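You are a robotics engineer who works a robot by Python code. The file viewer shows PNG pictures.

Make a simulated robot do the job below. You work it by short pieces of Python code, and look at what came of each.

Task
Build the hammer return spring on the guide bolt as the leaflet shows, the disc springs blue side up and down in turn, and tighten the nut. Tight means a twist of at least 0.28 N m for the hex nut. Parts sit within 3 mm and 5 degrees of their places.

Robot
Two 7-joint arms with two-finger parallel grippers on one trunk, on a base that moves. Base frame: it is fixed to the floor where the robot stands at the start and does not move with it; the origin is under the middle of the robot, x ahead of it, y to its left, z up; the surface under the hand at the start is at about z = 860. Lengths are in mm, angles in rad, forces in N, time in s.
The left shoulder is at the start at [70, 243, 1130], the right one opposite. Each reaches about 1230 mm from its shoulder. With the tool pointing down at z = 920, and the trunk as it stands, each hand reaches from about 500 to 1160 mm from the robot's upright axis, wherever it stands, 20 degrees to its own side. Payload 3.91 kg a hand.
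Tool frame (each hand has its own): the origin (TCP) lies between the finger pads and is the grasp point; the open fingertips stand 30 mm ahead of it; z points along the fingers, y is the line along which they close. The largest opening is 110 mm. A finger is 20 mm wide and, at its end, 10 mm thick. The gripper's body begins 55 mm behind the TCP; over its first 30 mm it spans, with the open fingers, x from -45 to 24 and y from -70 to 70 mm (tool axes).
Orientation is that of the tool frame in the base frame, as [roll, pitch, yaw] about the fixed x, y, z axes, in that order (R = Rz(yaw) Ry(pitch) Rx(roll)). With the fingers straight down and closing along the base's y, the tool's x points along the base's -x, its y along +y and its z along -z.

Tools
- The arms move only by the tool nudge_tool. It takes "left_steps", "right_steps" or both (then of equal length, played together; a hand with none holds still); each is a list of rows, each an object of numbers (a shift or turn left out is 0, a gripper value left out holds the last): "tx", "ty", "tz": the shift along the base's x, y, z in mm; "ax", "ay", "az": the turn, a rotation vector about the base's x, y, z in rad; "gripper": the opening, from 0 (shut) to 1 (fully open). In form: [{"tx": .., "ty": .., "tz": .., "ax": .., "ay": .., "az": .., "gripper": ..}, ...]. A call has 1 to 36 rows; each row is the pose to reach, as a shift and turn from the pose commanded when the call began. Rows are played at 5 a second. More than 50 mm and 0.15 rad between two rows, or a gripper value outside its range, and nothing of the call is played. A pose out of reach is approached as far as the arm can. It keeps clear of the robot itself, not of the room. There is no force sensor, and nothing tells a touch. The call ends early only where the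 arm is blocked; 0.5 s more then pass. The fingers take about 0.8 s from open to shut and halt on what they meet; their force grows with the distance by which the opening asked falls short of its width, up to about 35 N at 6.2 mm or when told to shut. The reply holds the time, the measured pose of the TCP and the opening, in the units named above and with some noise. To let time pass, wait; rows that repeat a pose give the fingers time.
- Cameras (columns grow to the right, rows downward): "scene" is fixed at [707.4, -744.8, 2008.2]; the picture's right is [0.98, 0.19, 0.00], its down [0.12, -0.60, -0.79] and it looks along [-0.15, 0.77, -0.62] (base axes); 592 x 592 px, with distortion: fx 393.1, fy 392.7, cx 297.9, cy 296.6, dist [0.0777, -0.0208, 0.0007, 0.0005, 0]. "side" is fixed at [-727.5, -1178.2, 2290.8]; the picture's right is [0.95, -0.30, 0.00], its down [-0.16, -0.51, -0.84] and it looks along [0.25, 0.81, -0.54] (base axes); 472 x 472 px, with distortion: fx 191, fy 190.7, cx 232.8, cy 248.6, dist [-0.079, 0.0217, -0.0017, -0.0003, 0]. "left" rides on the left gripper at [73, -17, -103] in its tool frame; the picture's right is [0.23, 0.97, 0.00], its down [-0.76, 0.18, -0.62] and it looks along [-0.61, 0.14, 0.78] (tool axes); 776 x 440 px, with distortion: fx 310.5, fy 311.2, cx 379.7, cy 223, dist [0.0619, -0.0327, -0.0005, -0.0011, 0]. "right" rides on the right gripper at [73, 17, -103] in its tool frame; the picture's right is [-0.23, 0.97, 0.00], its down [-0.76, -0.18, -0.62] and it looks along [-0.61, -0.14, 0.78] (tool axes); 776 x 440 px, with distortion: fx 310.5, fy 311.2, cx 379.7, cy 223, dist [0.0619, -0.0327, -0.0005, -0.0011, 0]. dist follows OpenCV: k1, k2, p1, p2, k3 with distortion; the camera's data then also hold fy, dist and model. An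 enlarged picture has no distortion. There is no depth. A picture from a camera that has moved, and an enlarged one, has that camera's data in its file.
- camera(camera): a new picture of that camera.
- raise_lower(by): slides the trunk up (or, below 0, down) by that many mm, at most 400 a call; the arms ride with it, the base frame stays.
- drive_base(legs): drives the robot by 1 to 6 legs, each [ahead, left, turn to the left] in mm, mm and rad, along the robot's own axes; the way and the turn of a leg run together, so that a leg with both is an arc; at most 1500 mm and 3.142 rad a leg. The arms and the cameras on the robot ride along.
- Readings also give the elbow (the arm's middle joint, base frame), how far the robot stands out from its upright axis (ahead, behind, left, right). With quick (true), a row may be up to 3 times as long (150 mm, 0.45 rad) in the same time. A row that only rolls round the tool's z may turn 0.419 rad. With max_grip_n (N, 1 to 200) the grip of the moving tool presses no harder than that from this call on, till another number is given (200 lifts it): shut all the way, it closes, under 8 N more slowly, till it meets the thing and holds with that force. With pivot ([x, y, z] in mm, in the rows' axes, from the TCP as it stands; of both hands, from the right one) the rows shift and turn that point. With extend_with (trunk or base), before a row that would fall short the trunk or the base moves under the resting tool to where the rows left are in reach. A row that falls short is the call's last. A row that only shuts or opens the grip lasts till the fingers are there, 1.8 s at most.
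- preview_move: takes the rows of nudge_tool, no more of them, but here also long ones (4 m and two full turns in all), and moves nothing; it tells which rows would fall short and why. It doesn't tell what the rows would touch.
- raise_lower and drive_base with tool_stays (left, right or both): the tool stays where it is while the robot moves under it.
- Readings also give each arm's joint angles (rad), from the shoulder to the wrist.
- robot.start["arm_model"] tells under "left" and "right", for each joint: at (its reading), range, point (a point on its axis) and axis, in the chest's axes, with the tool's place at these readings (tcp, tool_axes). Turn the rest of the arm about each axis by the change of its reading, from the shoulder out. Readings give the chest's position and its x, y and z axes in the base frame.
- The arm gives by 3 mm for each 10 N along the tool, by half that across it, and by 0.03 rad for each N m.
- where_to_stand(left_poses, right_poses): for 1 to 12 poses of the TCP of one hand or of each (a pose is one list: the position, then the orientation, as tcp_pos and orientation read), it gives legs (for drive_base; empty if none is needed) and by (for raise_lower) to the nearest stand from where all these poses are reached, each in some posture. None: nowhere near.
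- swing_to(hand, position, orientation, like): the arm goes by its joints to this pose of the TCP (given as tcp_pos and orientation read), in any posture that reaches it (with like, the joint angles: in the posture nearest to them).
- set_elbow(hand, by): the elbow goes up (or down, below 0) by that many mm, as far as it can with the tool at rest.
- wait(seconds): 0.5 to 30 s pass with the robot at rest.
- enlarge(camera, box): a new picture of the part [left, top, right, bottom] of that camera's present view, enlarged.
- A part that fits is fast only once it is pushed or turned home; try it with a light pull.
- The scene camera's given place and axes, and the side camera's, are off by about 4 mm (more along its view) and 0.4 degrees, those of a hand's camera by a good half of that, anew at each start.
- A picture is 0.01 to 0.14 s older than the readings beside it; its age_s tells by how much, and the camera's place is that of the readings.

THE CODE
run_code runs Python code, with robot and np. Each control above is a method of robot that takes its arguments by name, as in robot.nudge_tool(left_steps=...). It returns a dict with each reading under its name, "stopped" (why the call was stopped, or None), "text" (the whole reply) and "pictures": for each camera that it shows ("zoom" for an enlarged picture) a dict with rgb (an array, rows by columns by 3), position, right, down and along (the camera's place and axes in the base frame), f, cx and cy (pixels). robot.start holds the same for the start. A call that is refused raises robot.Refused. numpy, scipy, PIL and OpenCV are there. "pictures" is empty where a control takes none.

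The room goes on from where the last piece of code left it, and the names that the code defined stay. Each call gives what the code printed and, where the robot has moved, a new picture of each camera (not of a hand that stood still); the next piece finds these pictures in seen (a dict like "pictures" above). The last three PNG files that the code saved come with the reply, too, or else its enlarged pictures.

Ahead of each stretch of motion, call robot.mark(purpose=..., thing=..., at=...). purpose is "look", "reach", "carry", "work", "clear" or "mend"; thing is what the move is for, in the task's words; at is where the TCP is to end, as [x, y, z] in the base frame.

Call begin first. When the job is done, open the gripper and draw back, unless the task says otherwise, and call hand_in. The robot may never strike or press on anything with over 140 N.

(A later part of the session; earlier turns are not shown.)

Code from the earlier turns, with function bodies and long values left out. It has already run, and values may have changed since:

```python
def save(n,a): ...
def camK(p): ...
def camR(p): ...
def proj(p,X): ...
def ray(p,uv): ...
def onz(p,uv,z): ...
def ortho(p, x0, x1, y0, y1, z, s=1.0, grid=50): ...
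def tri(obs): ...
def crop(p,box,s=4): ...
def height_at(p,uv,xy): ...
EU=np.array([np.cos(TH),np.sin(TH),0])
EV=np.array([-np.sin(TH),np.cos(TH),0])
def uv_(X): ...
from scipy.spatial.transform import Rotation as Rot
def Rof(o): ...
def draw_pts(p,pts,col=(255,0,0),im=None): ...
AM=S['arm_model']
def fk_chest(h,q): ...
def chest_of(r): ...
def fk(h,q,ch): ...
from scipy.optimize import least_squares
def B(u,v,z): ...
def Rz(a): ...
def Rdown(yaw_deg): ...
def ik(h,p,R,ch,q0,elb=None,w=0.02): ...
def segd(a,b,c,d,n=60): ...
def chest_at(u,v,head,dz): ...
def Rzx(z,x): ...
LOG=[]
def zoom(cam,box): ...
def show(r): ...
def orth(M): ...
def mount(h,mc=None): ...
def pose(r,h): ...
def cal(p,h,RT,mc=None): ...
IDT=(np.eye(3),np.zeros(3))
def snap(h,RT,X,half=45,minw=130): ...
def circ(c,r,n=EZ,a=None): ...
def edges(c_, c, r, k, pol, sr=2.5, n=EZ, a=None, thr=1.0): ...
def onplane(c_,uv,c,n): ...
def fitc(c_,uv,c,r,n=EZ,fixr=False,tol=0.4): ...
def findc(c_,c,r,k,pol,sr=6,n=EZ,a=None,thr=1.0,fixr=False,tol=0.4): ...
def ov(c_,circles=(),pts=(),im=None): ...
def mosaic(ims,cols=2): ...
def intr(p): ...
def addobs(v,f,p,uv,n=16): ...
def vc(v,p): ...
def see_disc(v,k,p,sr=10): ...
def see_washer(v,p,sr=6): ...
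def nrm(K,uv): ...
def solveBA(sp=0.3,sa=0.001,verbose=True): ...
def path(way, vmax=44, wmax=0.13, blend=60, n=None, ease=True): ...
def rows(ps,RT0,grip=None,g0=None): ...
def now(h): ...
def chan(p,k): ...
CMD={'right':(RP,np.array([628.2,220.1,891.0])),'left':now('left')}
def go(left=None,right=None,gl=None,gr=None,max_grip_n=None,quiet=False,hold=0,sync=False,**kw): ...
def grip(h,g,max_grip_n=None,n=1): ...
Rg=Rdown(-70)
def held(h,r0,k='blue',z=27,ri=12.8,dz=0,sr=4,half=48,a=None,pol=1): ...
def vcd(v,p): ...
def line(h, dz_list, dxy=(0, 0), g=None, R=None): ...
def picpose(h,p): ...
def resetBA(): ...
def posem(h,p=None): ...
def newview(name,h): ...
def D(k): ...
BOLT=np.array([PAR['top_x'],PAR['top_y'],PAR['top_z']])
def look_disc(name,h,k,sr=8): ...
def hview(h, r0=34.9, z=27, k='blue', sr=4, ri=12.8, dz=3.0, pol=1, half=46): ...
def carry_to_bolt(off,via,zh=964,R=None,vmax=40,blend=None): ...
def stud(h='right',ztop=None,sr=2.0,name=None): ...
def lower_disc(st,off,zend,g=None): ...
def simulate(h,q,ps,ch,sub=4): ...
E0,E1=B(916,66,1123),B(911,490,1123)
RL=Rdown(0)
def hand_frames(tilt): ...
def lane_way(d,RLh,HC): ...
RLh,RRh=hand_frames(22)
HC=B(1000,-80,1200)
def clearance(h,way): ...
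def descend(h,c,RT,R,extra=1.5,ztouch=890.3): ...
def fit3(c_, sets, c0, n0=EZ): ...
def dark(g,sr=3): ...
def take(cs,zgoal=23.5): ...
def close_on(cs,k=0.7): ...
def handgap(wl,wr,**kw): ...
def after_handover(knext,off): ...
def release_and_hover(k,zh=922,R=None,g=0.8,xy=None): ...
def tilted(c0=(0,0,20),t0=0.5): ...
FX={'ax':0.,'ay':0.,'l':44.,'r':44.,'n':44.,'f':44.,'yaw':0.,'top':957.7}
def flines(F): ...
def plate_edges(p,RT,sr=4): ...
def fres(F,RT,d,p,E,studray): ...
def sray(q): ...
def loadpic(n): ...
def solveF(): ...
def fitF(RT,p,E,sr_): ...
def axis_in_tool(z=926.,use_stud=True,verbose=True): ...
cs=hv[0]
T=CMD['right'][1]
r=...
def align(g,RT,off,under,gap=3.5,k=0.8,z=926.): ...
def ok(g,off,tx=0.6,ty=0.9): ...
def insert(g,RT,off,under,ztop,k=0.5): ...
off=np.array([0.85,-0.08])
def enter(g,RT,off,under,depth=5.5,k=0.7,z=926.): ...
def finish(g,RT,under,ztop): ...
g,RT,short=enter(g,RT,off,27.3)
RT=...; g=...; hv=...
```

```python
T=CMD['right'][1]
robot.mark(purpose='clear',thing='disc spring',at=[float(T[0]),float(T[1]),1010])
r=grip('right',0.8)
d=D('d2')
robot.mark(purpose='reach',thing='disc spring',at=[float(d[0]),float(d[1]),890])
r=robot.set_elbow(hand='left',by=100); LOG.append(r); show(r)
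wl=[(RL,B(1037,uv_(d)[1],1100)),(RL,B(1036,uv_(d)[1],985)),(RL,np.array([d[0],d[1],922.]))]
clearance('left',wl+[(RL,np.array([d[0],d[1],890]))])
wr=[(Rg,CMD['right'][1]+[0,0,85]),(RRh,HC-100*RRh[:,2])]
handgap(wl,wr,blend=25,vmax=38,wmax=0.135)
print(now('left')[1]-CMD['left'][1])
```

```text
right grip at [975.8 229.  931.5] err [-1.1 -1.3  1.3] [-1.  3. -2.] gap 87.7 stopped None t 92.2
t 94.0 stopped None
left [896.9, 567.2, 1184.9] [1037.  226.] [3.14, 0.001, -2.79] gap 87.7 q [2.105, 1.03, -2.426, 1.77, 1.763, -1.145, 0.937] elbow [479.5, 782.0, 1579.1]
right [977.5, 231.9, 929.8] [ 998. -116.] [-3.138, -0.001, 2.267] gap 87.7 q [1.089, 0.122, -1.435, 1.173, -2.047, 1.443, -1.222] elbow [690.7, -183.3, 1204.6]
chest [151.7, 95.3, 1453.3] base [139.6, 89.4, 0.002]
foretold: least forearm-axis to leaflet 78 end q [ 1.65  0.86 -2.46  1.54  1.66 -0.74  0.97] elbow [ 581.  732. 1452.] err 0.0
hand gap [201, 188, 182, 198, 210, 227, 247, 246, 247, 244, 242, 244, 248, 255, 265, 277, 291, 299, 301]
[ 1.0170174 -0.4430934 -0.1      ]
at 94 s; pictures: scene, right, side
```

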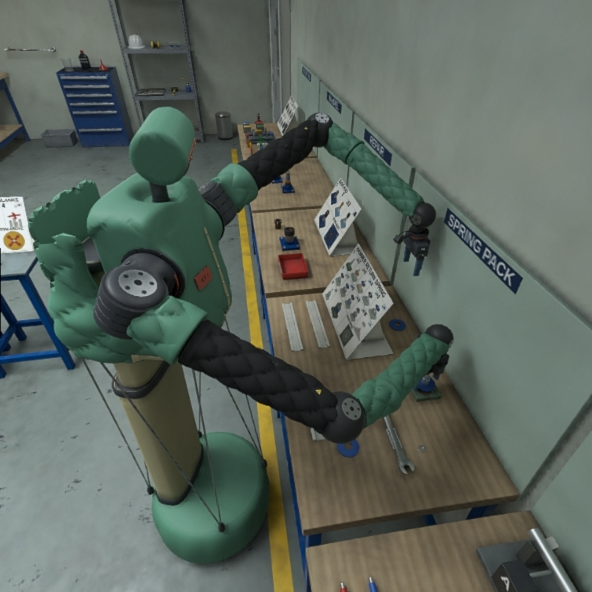

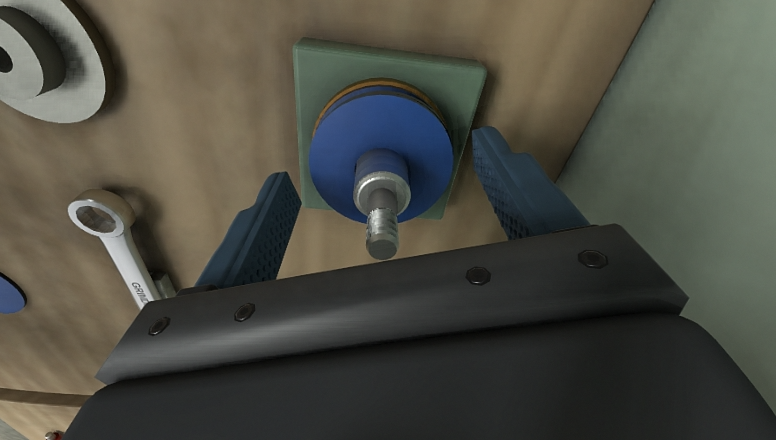

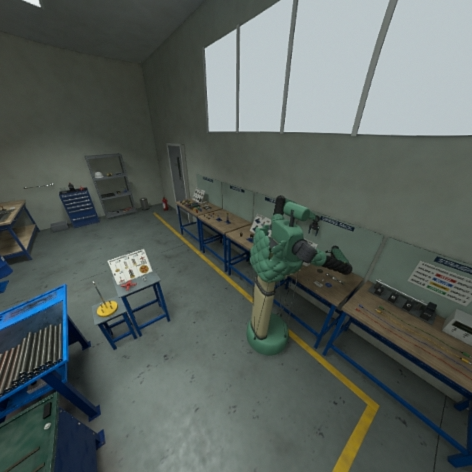

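```python
r=go(left=wl,right=wr,blend=25,vmax=38,wmax=0.135,hold=1)
c,RT=look_disc('L14','left','d2')
clearance('left',[(RL,np.array([c[0],c[1],890]))])
save('b.png',zoom('right',[280,100,480,280])['rgb']); save('c.png',zoom('scene',[375,335,475,435])['rgb'])
```

```text
left rows 19 at [894.8 565.4 920.1] err [ 2.2 -0.8 -1.9] [1. 1. 3.] gap 87.7 stopped None
   q [1.51, 0.984, -2.143, 1.571, 1.517, -0.944, 0.97] elbow [533.2, 765.3, 1411.9] chest z 1450.8 t 99.0
right rows 19 at [ 998.9  181.5 1164.1] err [0.1 1.8 1.6] [-0.  3. -3.] gap 87.7 stopped None
   q [0.723, 0.091, -0.538, 1.1, -0.787, 1.445, -1.482] elbow [589.7, -183.0, 1068.9] chest z 1450.8 t 99.0
L14 d2 at [892.3 565.4 862.8] 34.76 120 [892.3 565.4 865.8] 12.74 120 vs model [-0.3 -0.8  0. ] in tool [ 2.74  0.38 57.21]
foretold: least forearm-axis to leaflet 66 end q [ 1.47  0.96 -2.15  1.54  1.51 -0.9   0.97] elbow [ 542.  761. 1396.] err 0.0
at 99 s; pictures: scene, right, left, side, a.png, b.png, c.png
```

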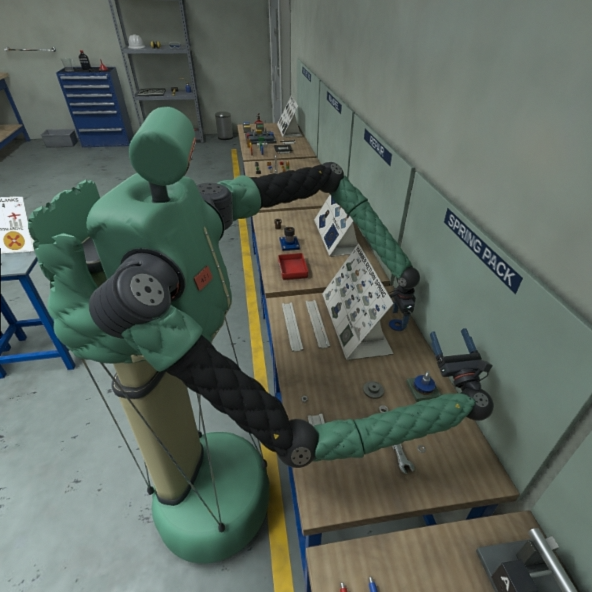

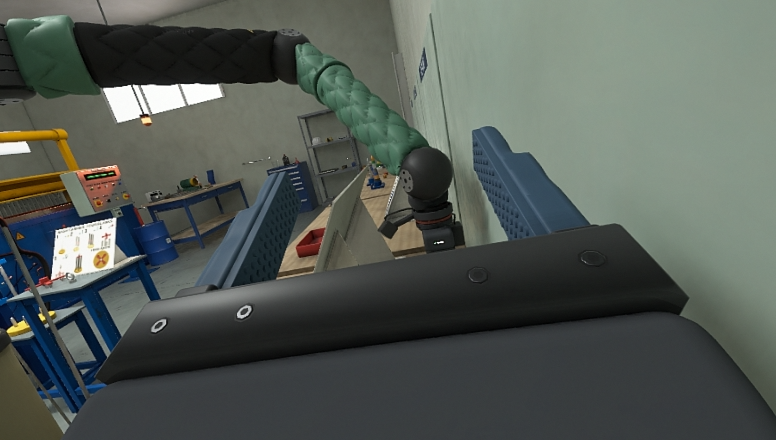

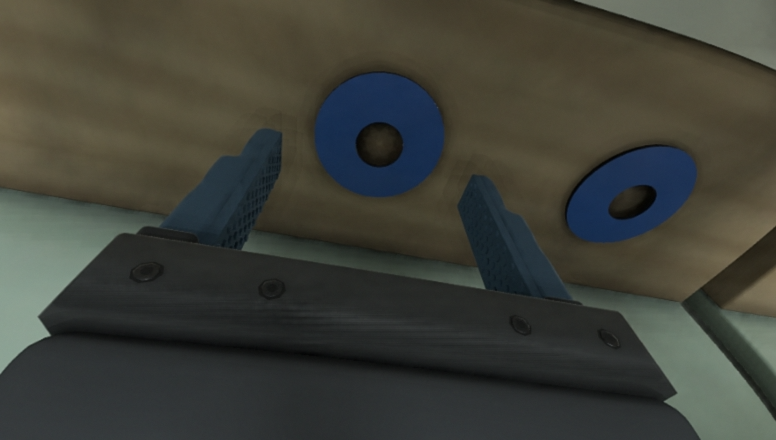

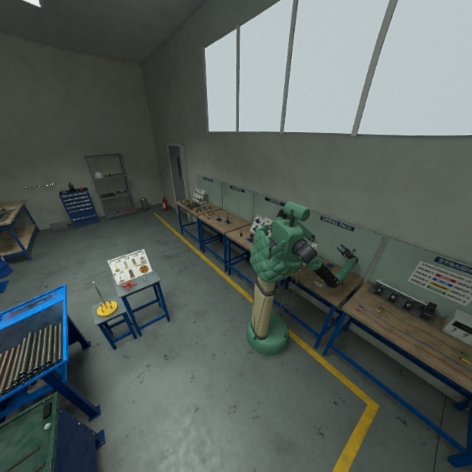

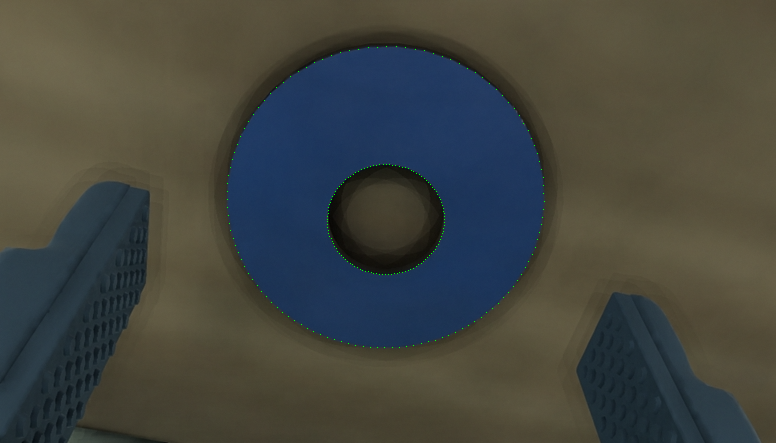

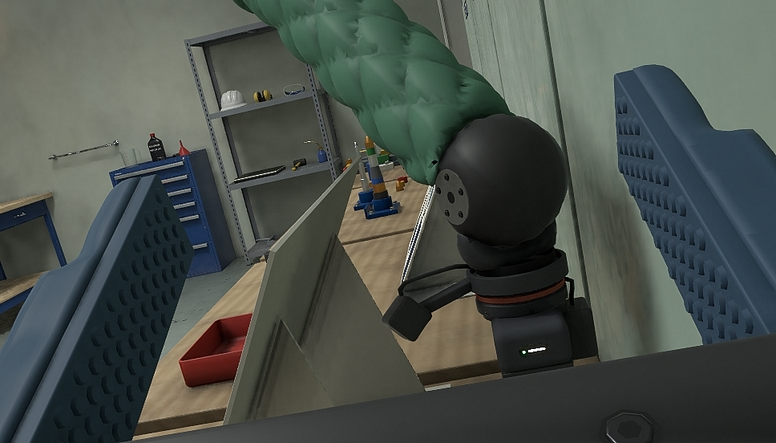

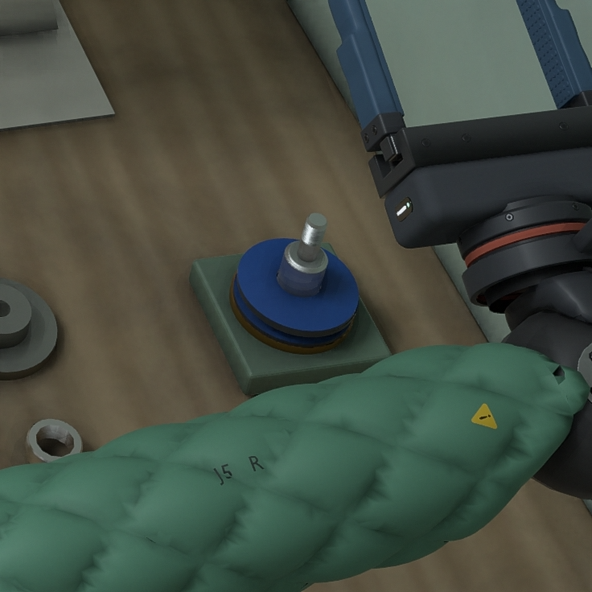

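```python
def descend(h,c,RT,R,extra=1.5,ztouch=890.3,k=0.6):
    Rm,T=RT; CMD[h]=(Rm,T+np.r_[(1-k)*(c-T)[:2],0]); dz=ztouch-extra-T[2]
    return line(h,[dz*0.18,dz*0.54,dz*0.84,dz*0.97,dz],dxy=k*(c-T)[:2],R=R)
r=descend('left',c,RT,RL,extra=2.0)
hv=hview('left'); cs=hv[0]; print(posem('left')[1])
if len(hv[3])>100 and abs(cs[0])<3.5 and abs(cs[1])<4 and cs[2]<28.2:
    r=grip('left',0.0); cs=hview('left')[0]
```

```text
left at [893.9 564.9 889.3] err [ 1.6 -0.5  1. ] [1. 1. 3.] gap 87.4 stopped None t 100.1
left in tool: at z given [ 0.51  1.38 27.  ] r 34.76 120 | by size [ 0.23  1.45 27.5 ] | hole [ 0.52  1.42 24.  ] 12.74 120
[893.58283413 564.5680987  888.8724578 ]
left grip at [893.4 565.1 889.3] err [ 1.1 -0.3  1. ] [-2. -6. -4.] gap 68.7 stopped None t 101.4
left in tool: at z given [ 0.68 -0.08 27.  ] r 34.7 108 | by size [2.700e-01 2.000e-02 2.775e+01] | hole [ 0.64 -0.07 24.  ] 12.72 120
at 101 s; pictures: scene, left, side, a.png
```

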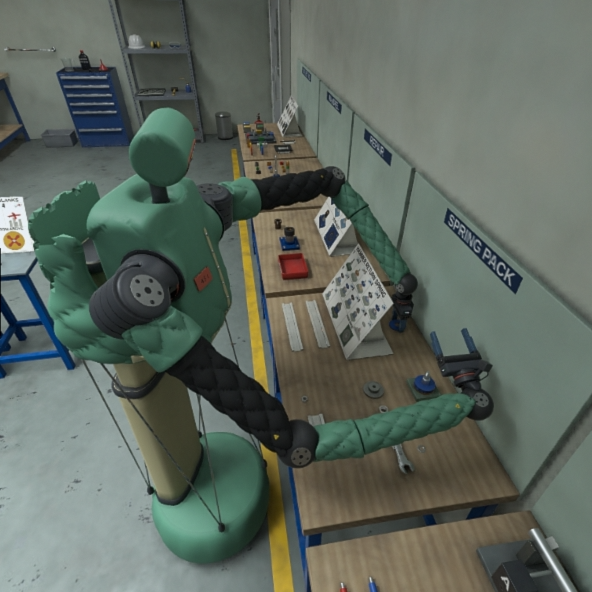

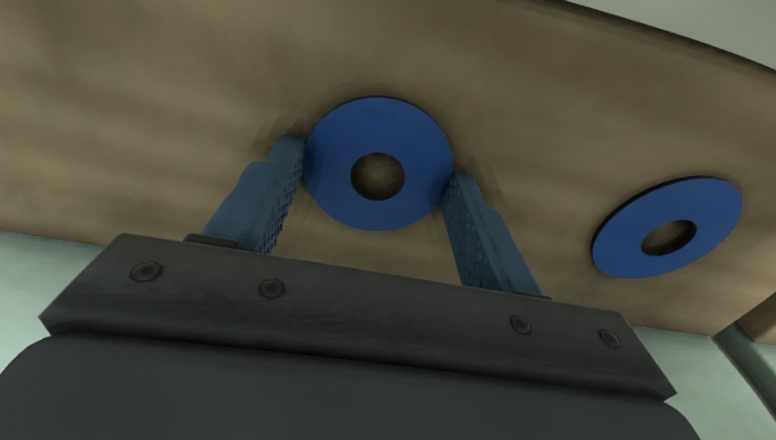

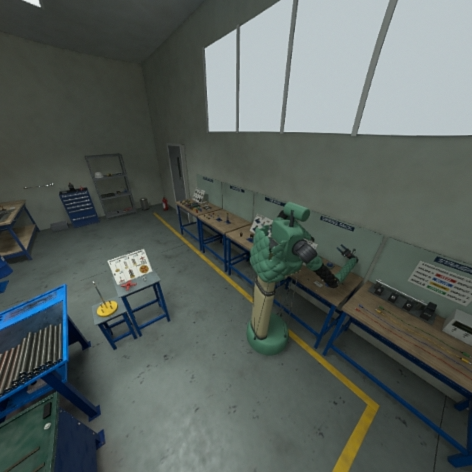

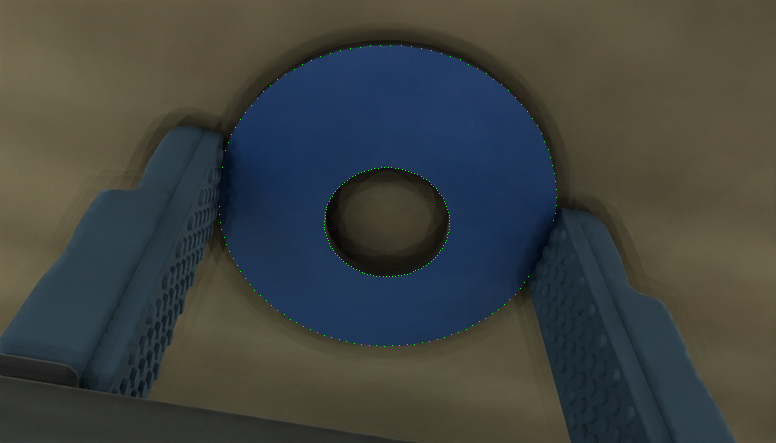

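```python
def present(k,cs,vmid):
    offL=np.array([cs[0]+0.3,cs[1],28.5]); d=D(k)
    robot.mark(purpose='carry',thing='disc spring, to turn it over',at=[float(x) for x in HC-RLh@offL])
    way=[(RL,B(1037,uv_(d)[1],975)),(Rot.from_rotvec(-EU*0.3).as_matrix()@RL,B(1037,vmid,1115)),(RLh,HC-RLh@offL)]
    clearance('left',way)
    r=go(left=way,blend=[35,55],vmax=40,hold=1)
    cs=hview('left')[0]
    RTr=posem('right'); RTl=posem('left'); g=RTr[0].T@(RTl[1]+RTl[0]@np.array([cs[0],cs[1],30.3])-RTr[1]); print('disc in right tool by readings',g.round(1))
    cs,c_,uv=dark(g); print(fit3(c_,[(uv,34.85,0)],cs)); return cs,uv
cs,uv=present('d2',cs,140)
```

```text
foretold: least forearm-axis to leaflet 66 end q [ 1.31  1.03 -1.55  1.79  2.43 -0.48  0.41] elbow [ 510.  780. 1371.] err 0.0
left rows 15 at [ 960.5  292.7 1210.2] err [ 1.9  0.8 -0.5] [6. 3. 1.] gap 68.7 stopped None
   q [1.312, 1.025, -1.534, 1.794, 2.403, -0.483, 0.435] elbow [509.8, 773.3, 1373.2] chest z 1450.7 t 105.5
left in tool: at z given [ 1.01e+00 -1.00e-02  2.70e+01] r 34.41 104 | by size [-1.000e-02  2.200e-01  2.885e+01] | hole [ 0.76 -0.08 24.  ] 12.8 119
disc in right tool by readings [-1.5  1.1 95.8]
dark face at z given [-0.57 -0.5  95.81] 34.54 102 by size [-1.34 -0.68 97.92]
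(array([-1.22117971, -0.65313482, 97.57824413]), array([0.10510266, 0.01668748]), np.float64(0.05968867504411805))
at 106 s; pictures: scene, left, side, a.png, b.png
```

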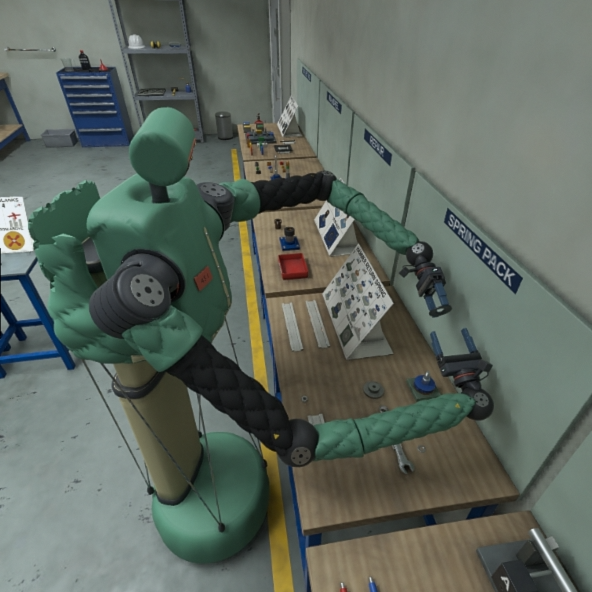

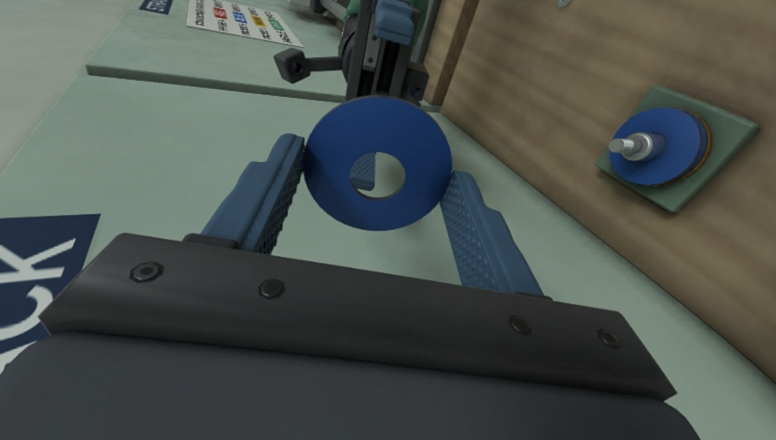

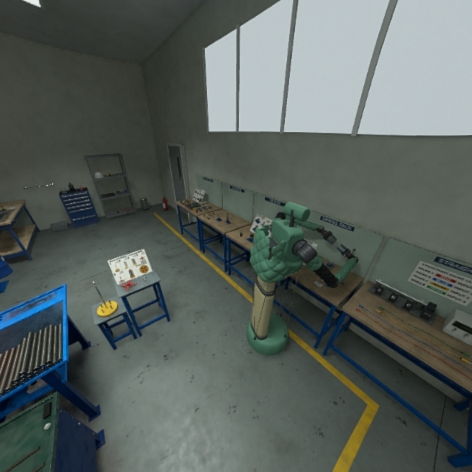

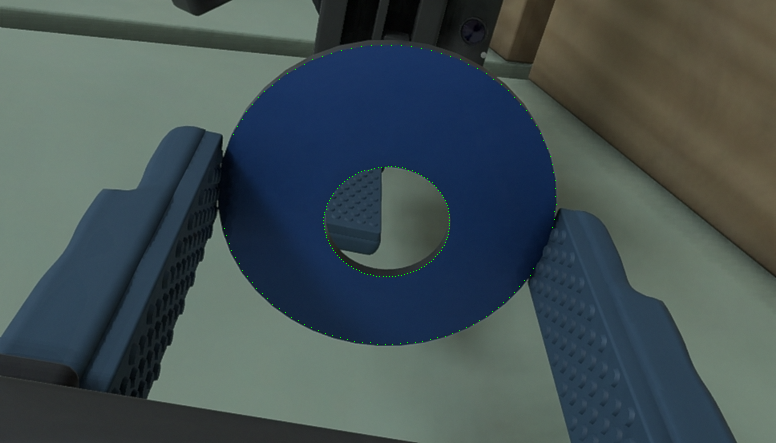

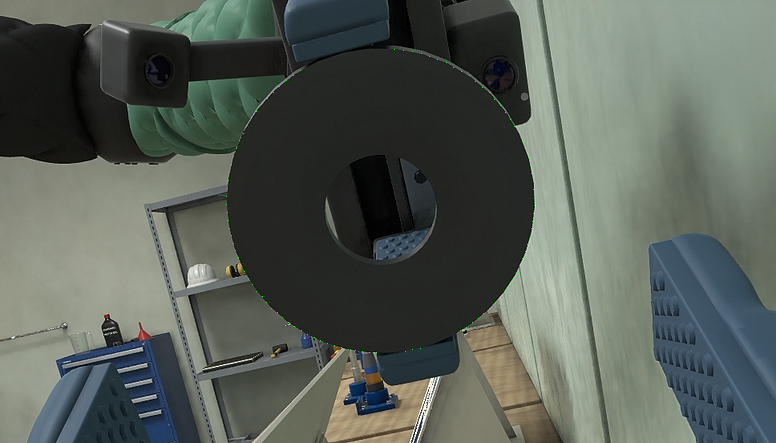

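```python
def handover(cs):
    take(np.array([cs[0]*0.7,cs[1]*0.5,cs[2]-0.4]))
    cs,c_,uv=dark([0,0,23.5],sr=4)
    if not(len(uv)>70 and abs(cs[0])<3 and abs(cs[1])<3.5 and 21<cs[2]<26.5): print('not closing'); return None
    r=close_on(cs+[0.3,0,0],k=0.6)
    if 66<r['right_finger_gap']<71.5:
        robot.mark(purpose='clear',thing='disc spring, hand-over',at=[float(x) for x in CMD['left'][1]])
        r=grip('left',0.8); print(r['right_finger_gap'])
        cs,c_,uv=dark([0,0,23.5],sr=4); f3=fit3(c_,[(uv,34.8,0)],cs); print(f3); return f3[0]
cd=handover(cs)
```

```text
right rows 6 at [ 976.   245.7 1191.2] err [1.1 1.3 1.8] [-0.  3. -1.] gap 87.7 stopped None
   q [0.71, 0.035, -0.562, 1.173, -0.831, 1.347, -1.445] elbow [586.6, -155.7, 1060.8] chest z 1450.7 t 107.5
dark face at z given [-0.33 -0.19 23.5 ] 34.85 95 by size [-0.42 -0.21 23.67]
right grip at [ 975.2  246.9 1191.5] err [0.5 2.5 2.2] [-2.  3. -5.] gap 68.4 stopped None t 109.8
left grip at [ 960.   294.  1210.2] err [ 1.4  2.1 -0.5] [-1. -2.  3.] gap 87.7 stopped None t 110.6
68.4
dark face at z given [-0.26 -0.14 23.5 ] 34.99 100 by size [-0.07 -0.1  23.17]
(array([ 0.1557579 , -0.05496318, 22.73863951]), array([0.09480211, 0.07752563]), np.float64(0.08147137523242434))
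at 111 s; pictures: scene, right, left, side, b.png
```

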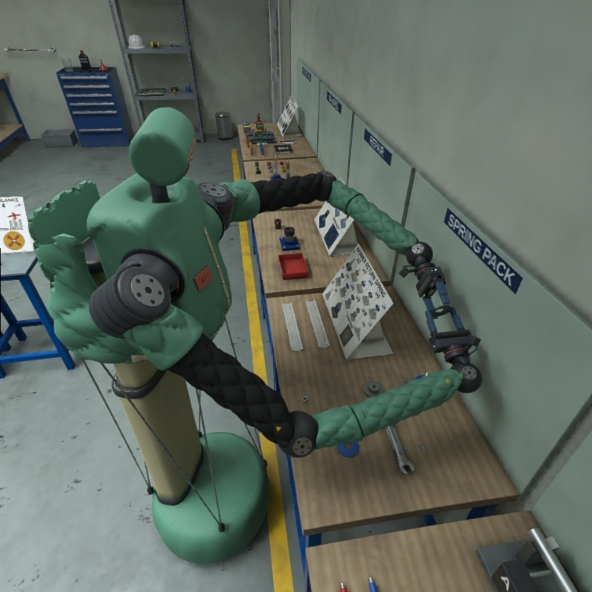

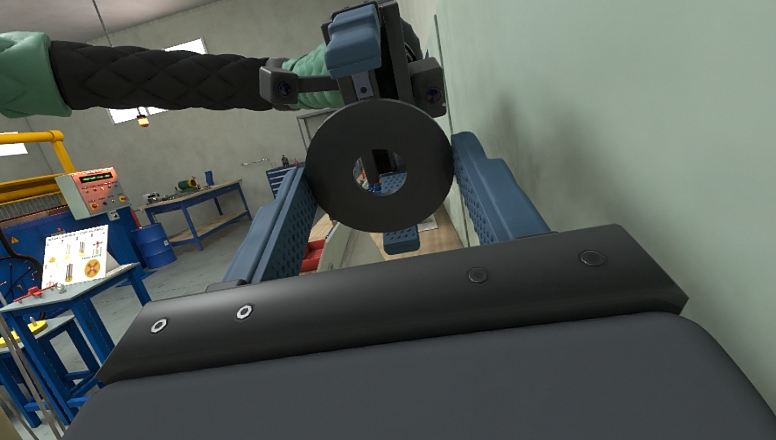

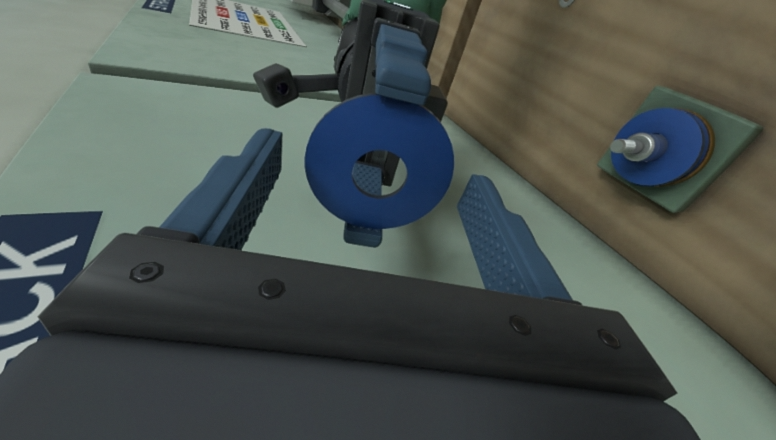

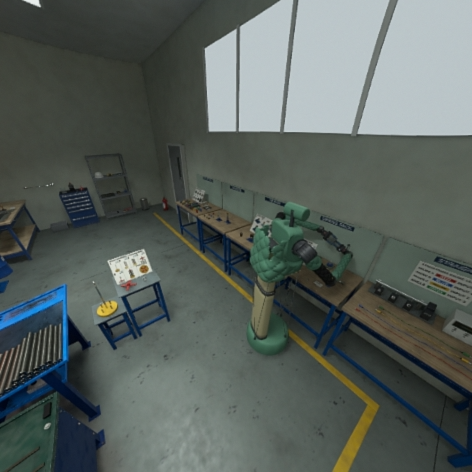

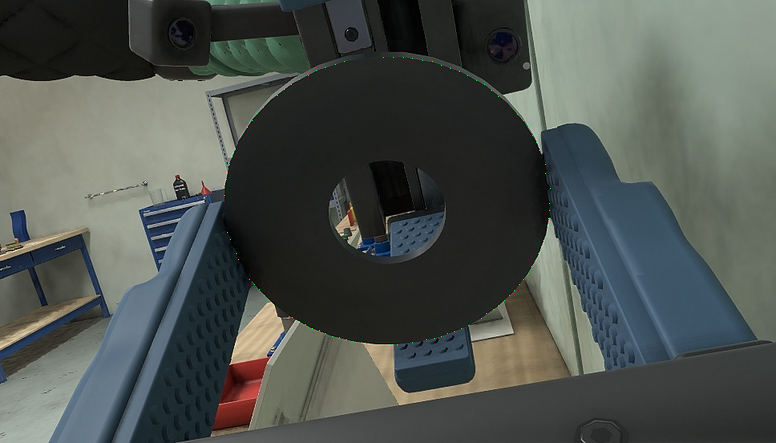

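```python
off=np.array([0.15,-0.05]); under=29.0
wl,wr=after_handover('d3',off); wr[-1]=(Rg,wr[-1][1]+[0,0,4]); kw=dict(blend=20,vmax=40,wmax=0.135)
handgap(wl,wr,**kw); clearance('left',wl)
robot.mark(purpose='carry',thing='disc spring, blue side down',at=[float(BOLT[0]),float(BOLT[1]),935])
r=go(left=wl,right=wr,hold=1,**kw)
cs,c_,uv=dark([0,0,22.8],sr=1.5); save('a.png',ov(c_,[],[uv])); g,RT=axis_in_tool()
g,RT=align(g,RT,off,under,k=0.7)
ch=chest_of(LOG[-1]); d=D('d3')
def clear_at(ch,q3,R=RL,dd=d):
    lo,hi=np.array(AM['left']['range']).T
    def f(q):
        pp,RR,pts,_=fk('left',q,ch); return np.r_[pp+[10,0,-7]-[dd[0],dd[1],890],300*Rot.from_matrix(RR@R.T).as_rotvec(),300*(q[2]-q3)]
    q=least_squares(f,[1.5,1.1,q3,1.5,1.6,-0.9,0.7],bounds=(lo,hi)).x; pts=fk('left',q,ch)[2]
    return round(segd(pts[3],pts[5]+[9,0,-5],E0,E1),1)
print('d2 as done',clear_at(ch,-2.14,dd=D('d2')))
for nm,dc in[('as is',[0,0,0]),('trunk +40',[0,0,40]),('base left 100',100*EV),('left 100, fwd 30',100*EV+30*EU),('left 150, fwd 30, +40',150*EV+30*EU+[0,0,40])]:
    print(nm,[clear_at((ch[0]+dc,ch[1]),q3) for q3 in(-2.1,-2.15,-2.3,-2.5)])
```

```text
hand gap [-51, -18, 14, 41, 68, 96, 124, 153, 183, 209, 234, 244, 253, 262, 273, 285, 305, 329, 337]
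foretold: least forearm-axis to leaflet 182 end q [ 1.71  1.35 -1.87  1.74  1.57 -1.4   0.73] elbow [ 367.  855. 1461.] err 0.0
left rows 19 at [ 842.6  716.5 1187.1] err [0.4 1.3 2.1] [-3.  0. -4.] gap 87.7 stopped None
   q [1.679, 1.361, -1.822, 1.731, 1.566, -1.415, 0.716] elbow [352.4, 850.9, 1459.4] chest z 1453.4 t 114.9
right rows 19 at [977.9 231.8 968.1] err [ 1.1 -0.4 -1.9] [ 1. -3.  2.] gap 68.4 stopped None
   q [1.136, 0.141, -1.447, 1.22, -2.004, 1.468, -1.199] elbow [698.8, -196.3, 1231.6] chest z 1453.4 t 114.9
dark face at z given [ 0.15 -0.05 22.8 ] 34.81 86 by size [-0.03 -0.09 23.11]
axis in tool: plate [ 0.96 -0.78 42.83] with stud [ 1.   -0.82 42.9 ] {'l': 27, 'r': 17, 'n': 39} stud [ 0.12 -0.06  0.  ] r 4.91 n 116 used TCP [977.8 232.  968.9] tilt mrad [3. 2.]
right at [976.4 232.8 959.9] err [0.4 0.5 0.3] [ 0. -0.  2.] gap 68.4 stopped None t 115.8
axis in tool: plate [-0.87  0.22 33.56] with stud [-0.88  0.27 33.54] {'l': 25, 'r': 15, 'n': 39} stud [-0.02  0.09  0.  ] r 4.92 n 105 used TCP [975.9 232.7 959.5] tilt mrad [1. 1.]
   left over [-1.03  0.32] gap 4.5
d2 as done 64.5
as is [np.float64(54.6), np.float64(56.4), np.float64(62.1), np.float64(69.9)]
trunk +40 [np.float64(60.3), np.float64(62.0), np.float64(67.5), np.float64(74.8)]
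base left 100 [np.float64(61.1), np.float64(63.3), np.float64(69.7), np.float64(77.9)]
left 100, fwd 30 [np.float64(64.9), np.float64(67.2), np.float64(73.6), np.float64(81.8)]
left 150, fwd 30, +40 [np.float64(73.4), np.float64(75.5), np.float64(81.8), np.float64(89.3)]
at 116 s; pictures: scene, right, left, side, a.png, b.png
```

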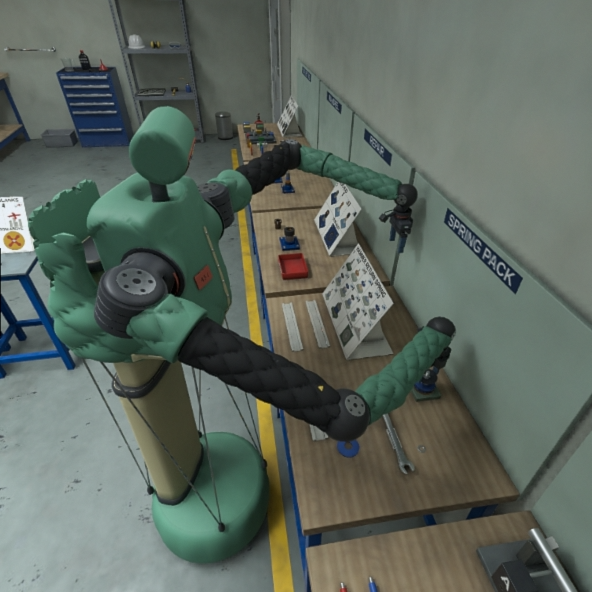

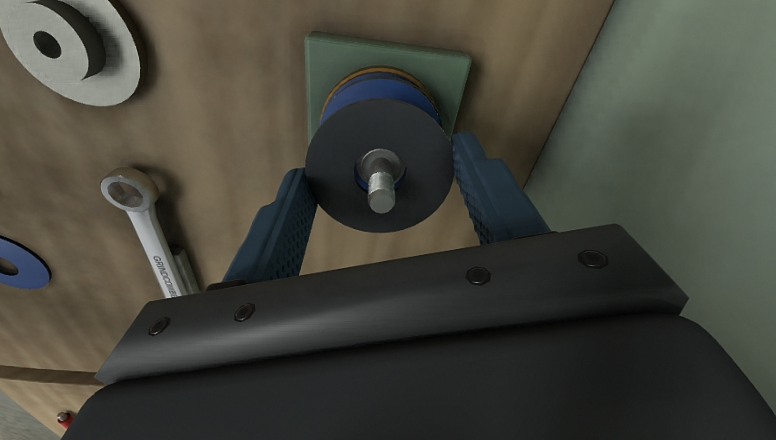

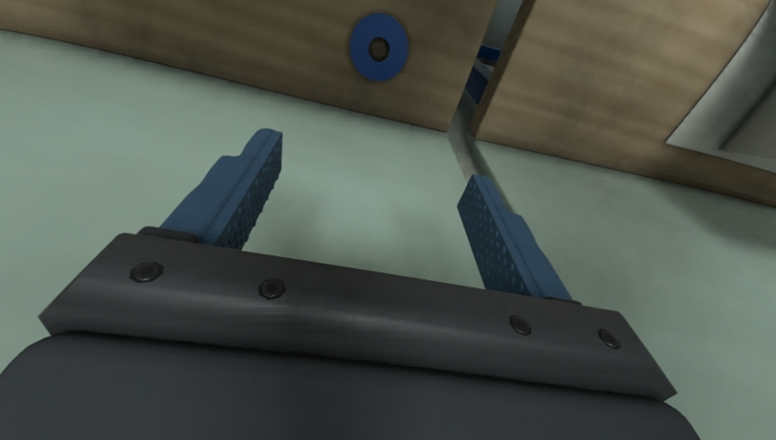

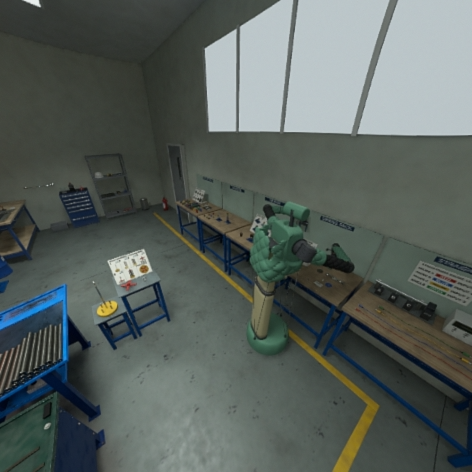

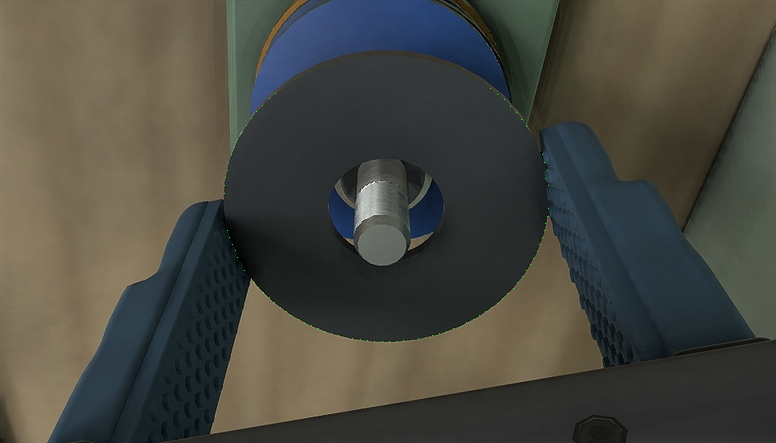

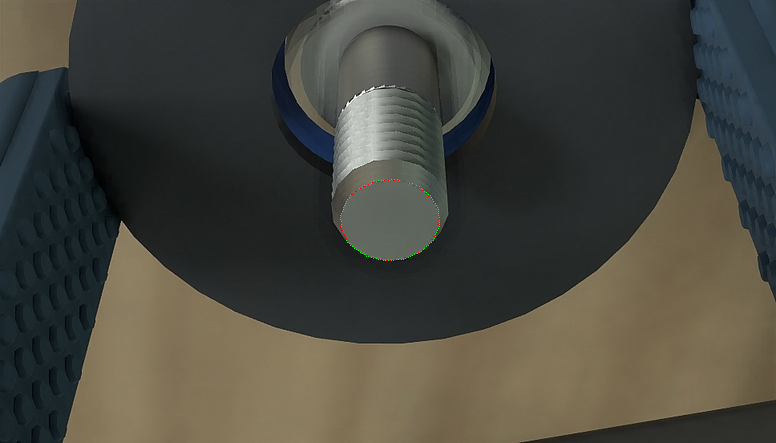

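```python
BIAS=np.array([0.5,0.85])
def enter(g,RT,off,under,depth=5.5,w=0.5,z=926.):
    R,T=RT; e=(R@np.array([g[0]-off[0],g[1]-off[1],0]))[:2]; tgt=T[:2]+e
    d=w*e+(1-w)*(tgt-BIAS-CMD['right'][1][:2]); dz=-(g[2]-under+depth); print('   true-cmd',(T-CMD['right'][1]).round(2),'shift',d.round(2))
    line('right',[-0.7,dz*0.35,dz*0.68,dz],dxy=d); g2,RT2=axis_in_tool(z); short=g2[2]-(under-depth); print('   short by',round(short,1)); return g2,RT2,short
g,RT,short=enter(g,RT,off,under)
cs,c_,uv=dark([0,0,22.8],sr=1.5); f3=fit3(c_,[(uv,34.8,0)],cs); print(f3)
if short<2.0 and abs(f3[1][0])<3:
    g,RT=finish(g,RT,under,905.8); save('a.png',snap('right',IDT,[0,0,25],50)['rgb'])
```

```text
true-cmd [-0.16  0.42 -0.06] shift [ 0.58 -0.79]
right at [977.4 232.2 950. ] err [0.8 0.7 0.4] [-0. -1.  2.] gap 68.4 stopped None t 117.1
axis in tool: plate [-0.28 -0.07 22.79] with stud [-0.29 -0.07 22.76] {'l': 25, 'r': 12, 'n': 39} stud [-0.05 -0.01  0.  ] r 4.91 n 98 used TCP [976.5 232.6 948.8] tilt mrad [ 1. -0.]
   short by -0.7
dark face at z given [ 0.13 -0.08 22.8 ] 34.79 85 by size [-0.09 -0.13 23.2 ]
(array([ 0.11694202, -0.10766138, 22.79191801]), array([0.05950988, 0.16186412]), np.float64(0.08240445215976898))
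right at [976.9 231.9 933.9] err [ 0.3  0.4 -1.7] [-0. -1.  2.] gap 68.4 stopped None t 118.0
axis in tool: plate [-0.34 -0.2   9.88] with stud [-0.34 -0.2   9.88] {'l': 28, 'r': 20, 'n': 39, 'f': 5}  TCP [976.6 232.7 935.9] tilt mrad [ 1. -0.]
at 118 s; pictures: scene, right, side, b.png, a.png
```

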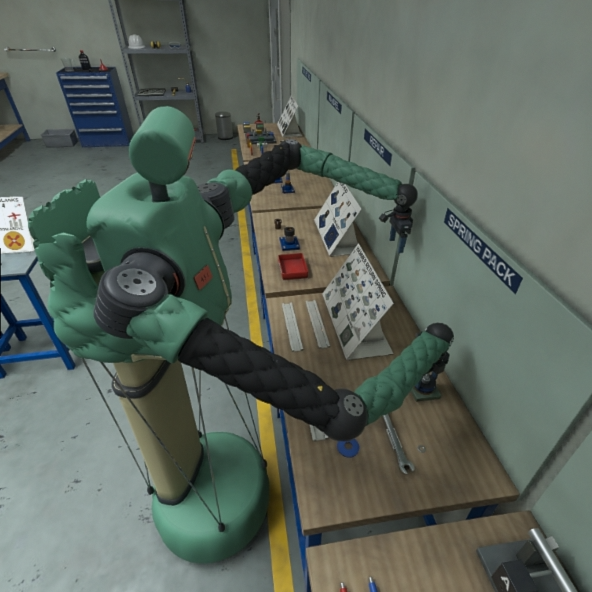

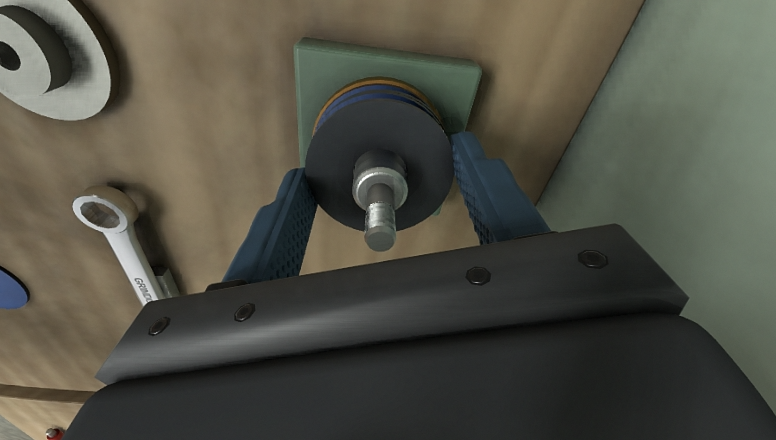

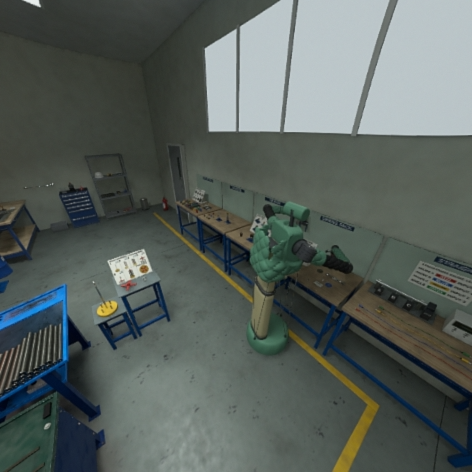

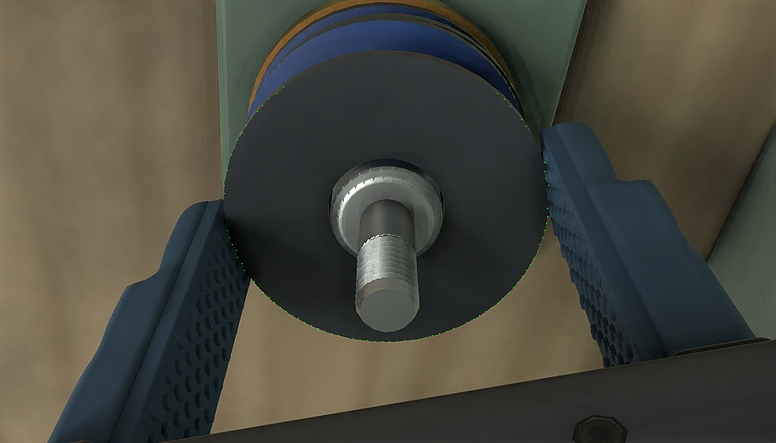

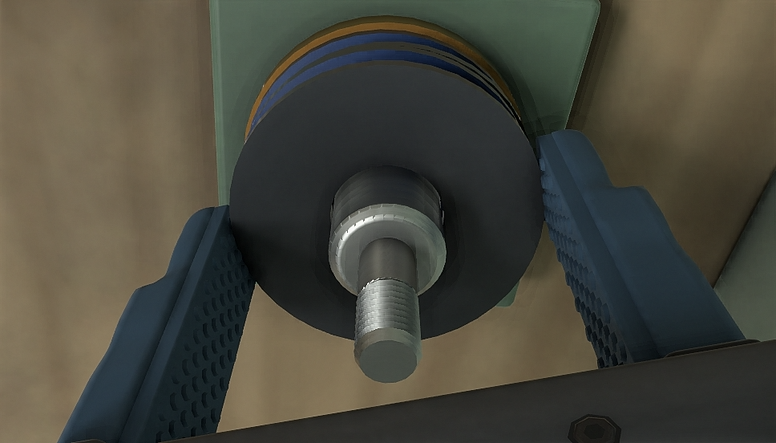

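```python
r=release_and_hover('d6')
c,RT=look_disc('R15','right','d6')
save('b.png',zoom('scene',[375,335,475,435])['rgb'])
f=cal(robot.camera(camera='right')['pictures']['right'],'right',RT)
```

```text
right grip at [977.  235.2 936.4] err [0.4 3.7 0.8] [-2. -4.  3.] gap 87.9 stopped None t 118.6
right rows 14 at [735.8 -38.  923.4] err [1.5 0.3 1.4] [-1. -3.  3.] gap 87.9 stopped None
   q [0.955, 0.759, -1.511, 1.997, -2.14, 1.422, -1.004] elbow [549.1, -497.2, 1209.2] chest z 1448.9 t 122.8
R15 d6 at [734.7 -38.6 862.8] 34.91 120 [734.7 -38.6 865.8] 12.84 120 vs model [ 0.5 -0.3  0. ] in tool [-0.5  -1.7  60.59]
at 123 s; pictures: scene, right, side, a.png, b.png
```

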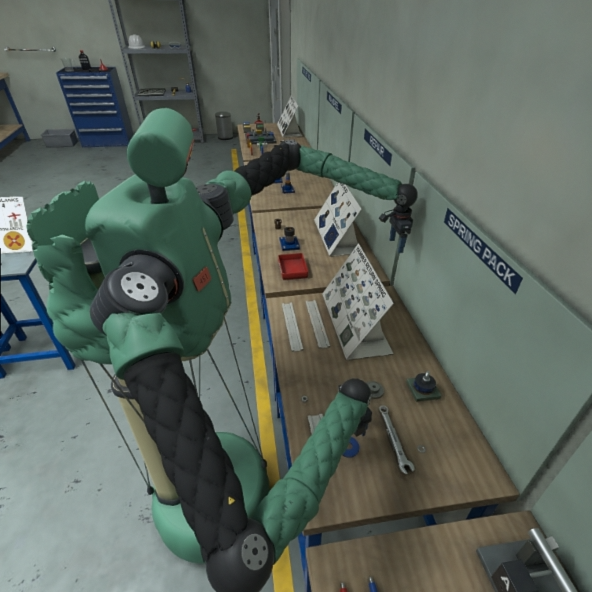

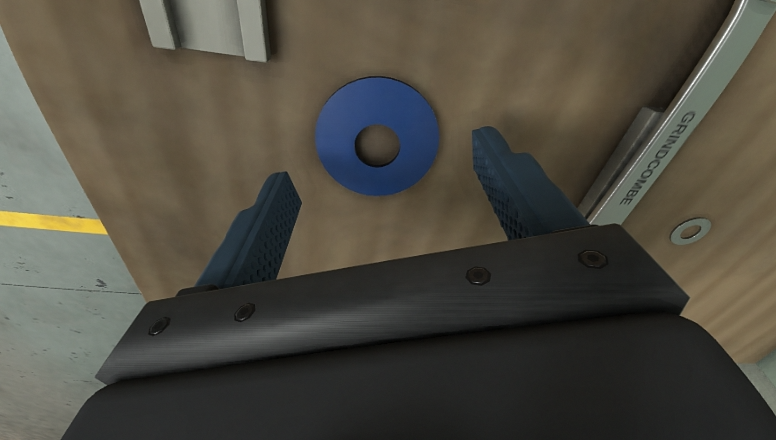

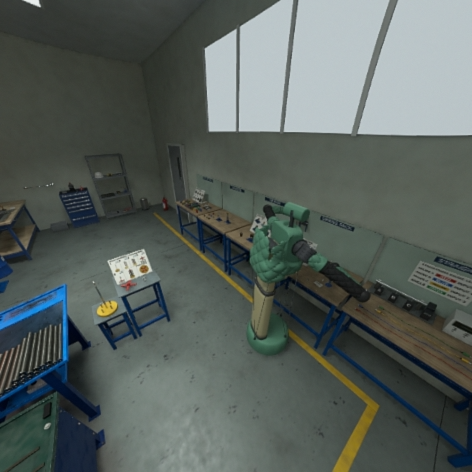

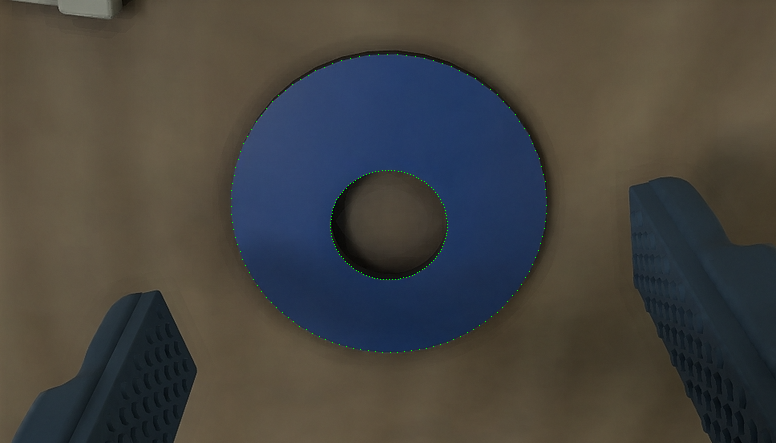

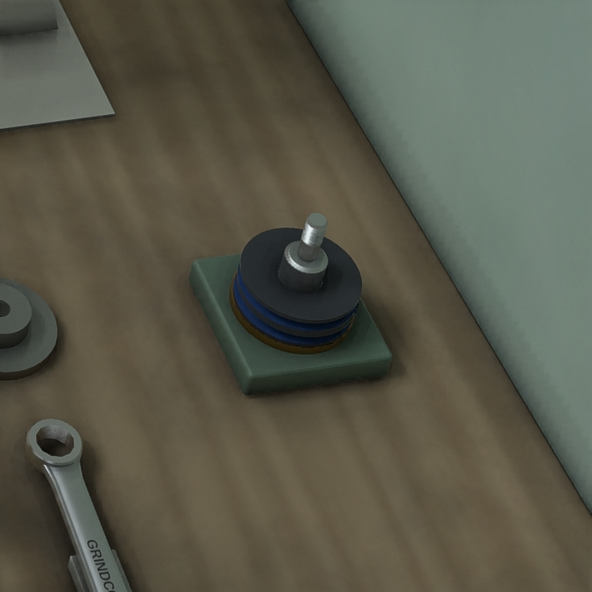

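```python
def descendR(c,RT,zc=888.3,w=0.5):
    R,T=RT; d=w*(c-T)[:2]+(1-w)*(c[:2]-BIAS-CMD['right'][1][:2]); dz=zc-CMD['right'][1][2]
    return line('right',[dz*0.18,dz*0.54,dz*0.84,dz*0.97,dz],dxy=d)
r=descendR(c,RT)
hv=hview('right'); cs=hv[0]; print(posem('right')[1])
if len(hv[3])>100 and abs(cs[0])<3.5 and abs(cs[1])<4 and cs[2]<28.2:
    r=grip('right',0.0); cs=hview('right')[0]; off=np.array([cs[0]+0.25,cs[1]+0.05])
    if r['right_finger_gap']>66:
        robot.mark(purpose='carry',thing='disc spring, blue side up',at=[float(BOLT[0]),float(BOLT[1]),942])
        T=CMD['right'][1]; t=BOLT-Rg@np.r_[off,0]-np.r_[BIAS,0]
        r=go(right=[(Rg,[T[0],T[1],965]),(Rg,[t[0]-60,t[1]-70,1018]),(Rg,[t[0],t[1],1015]),(Rg,[t[0],t[1],968])],blend=[40,45,16],vmax=40,hold=1)
        hv=hview('right'); g,RT=axis_in_tool(); print('off',off,'true-cmd',(RT[1]-CMD['right'][1]).round(2))
```

```text
right at [735.4 -39.1 890. ] err [1.6 0.6 1.7] [-1. -3.  3.] gap 87.8 stopped None t 124.0
right in tool: at z given [ 0.42 -0.97 27.  ] r 34.75 120 | by size [ 0.11 -1.05 27.56] | hole [ 0.4  -0.97 24.  ] 12.78 120
[735.39244799 -38.52227409 889.51427437]
right grip at [735.6 -39.1 890.1] err [1.8 0.6 1.8] [-1. -3.  3.] gap 67.8 stopped None t 125.1
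right in tool: at z given [ 0.68 -0.05 27.  ] r 34.73 106 | by size [ 0.33 -0.13 27.64] | hole [ 0.67 -0.05 24.  ] 12.77 120
right rows 14 at [974.8 231.5 967.8] err [-1.8  0.4 -0.2] [-1. -3.  3.] gap 67.8 stopped None
   q [1.134, 0.143, -1.443, 1.229, -2.005, 1.477, -1.194] elbow [698.9, -194.6, 1227.7] chest z 1449.7 t 129.2
right in tool: at z given [ 0.71 -0.03 27.  ] r 34.72 104 | by size [ 0.33 -0.12 27.71] | hole [ 0.67 -0.05 24.  ] 12.78 103
axis in tool: plate [-0.16  2.03 42.06] with stud [-0.19  1.94 42.  ] {'l': 21, 'r': 16, 'n': 39} stud [-0.09 -0.19  0.  ] r 4.91 n 110 used TCP [975.  231.3 968. ] tilt mrad [ 1. -2.]
off [ 0.58217209 -0.08465639] true-cmd [-1.57  0.2  -0.  ]
at 129 s; pictures: scene, right, side, a.png, b.png
```

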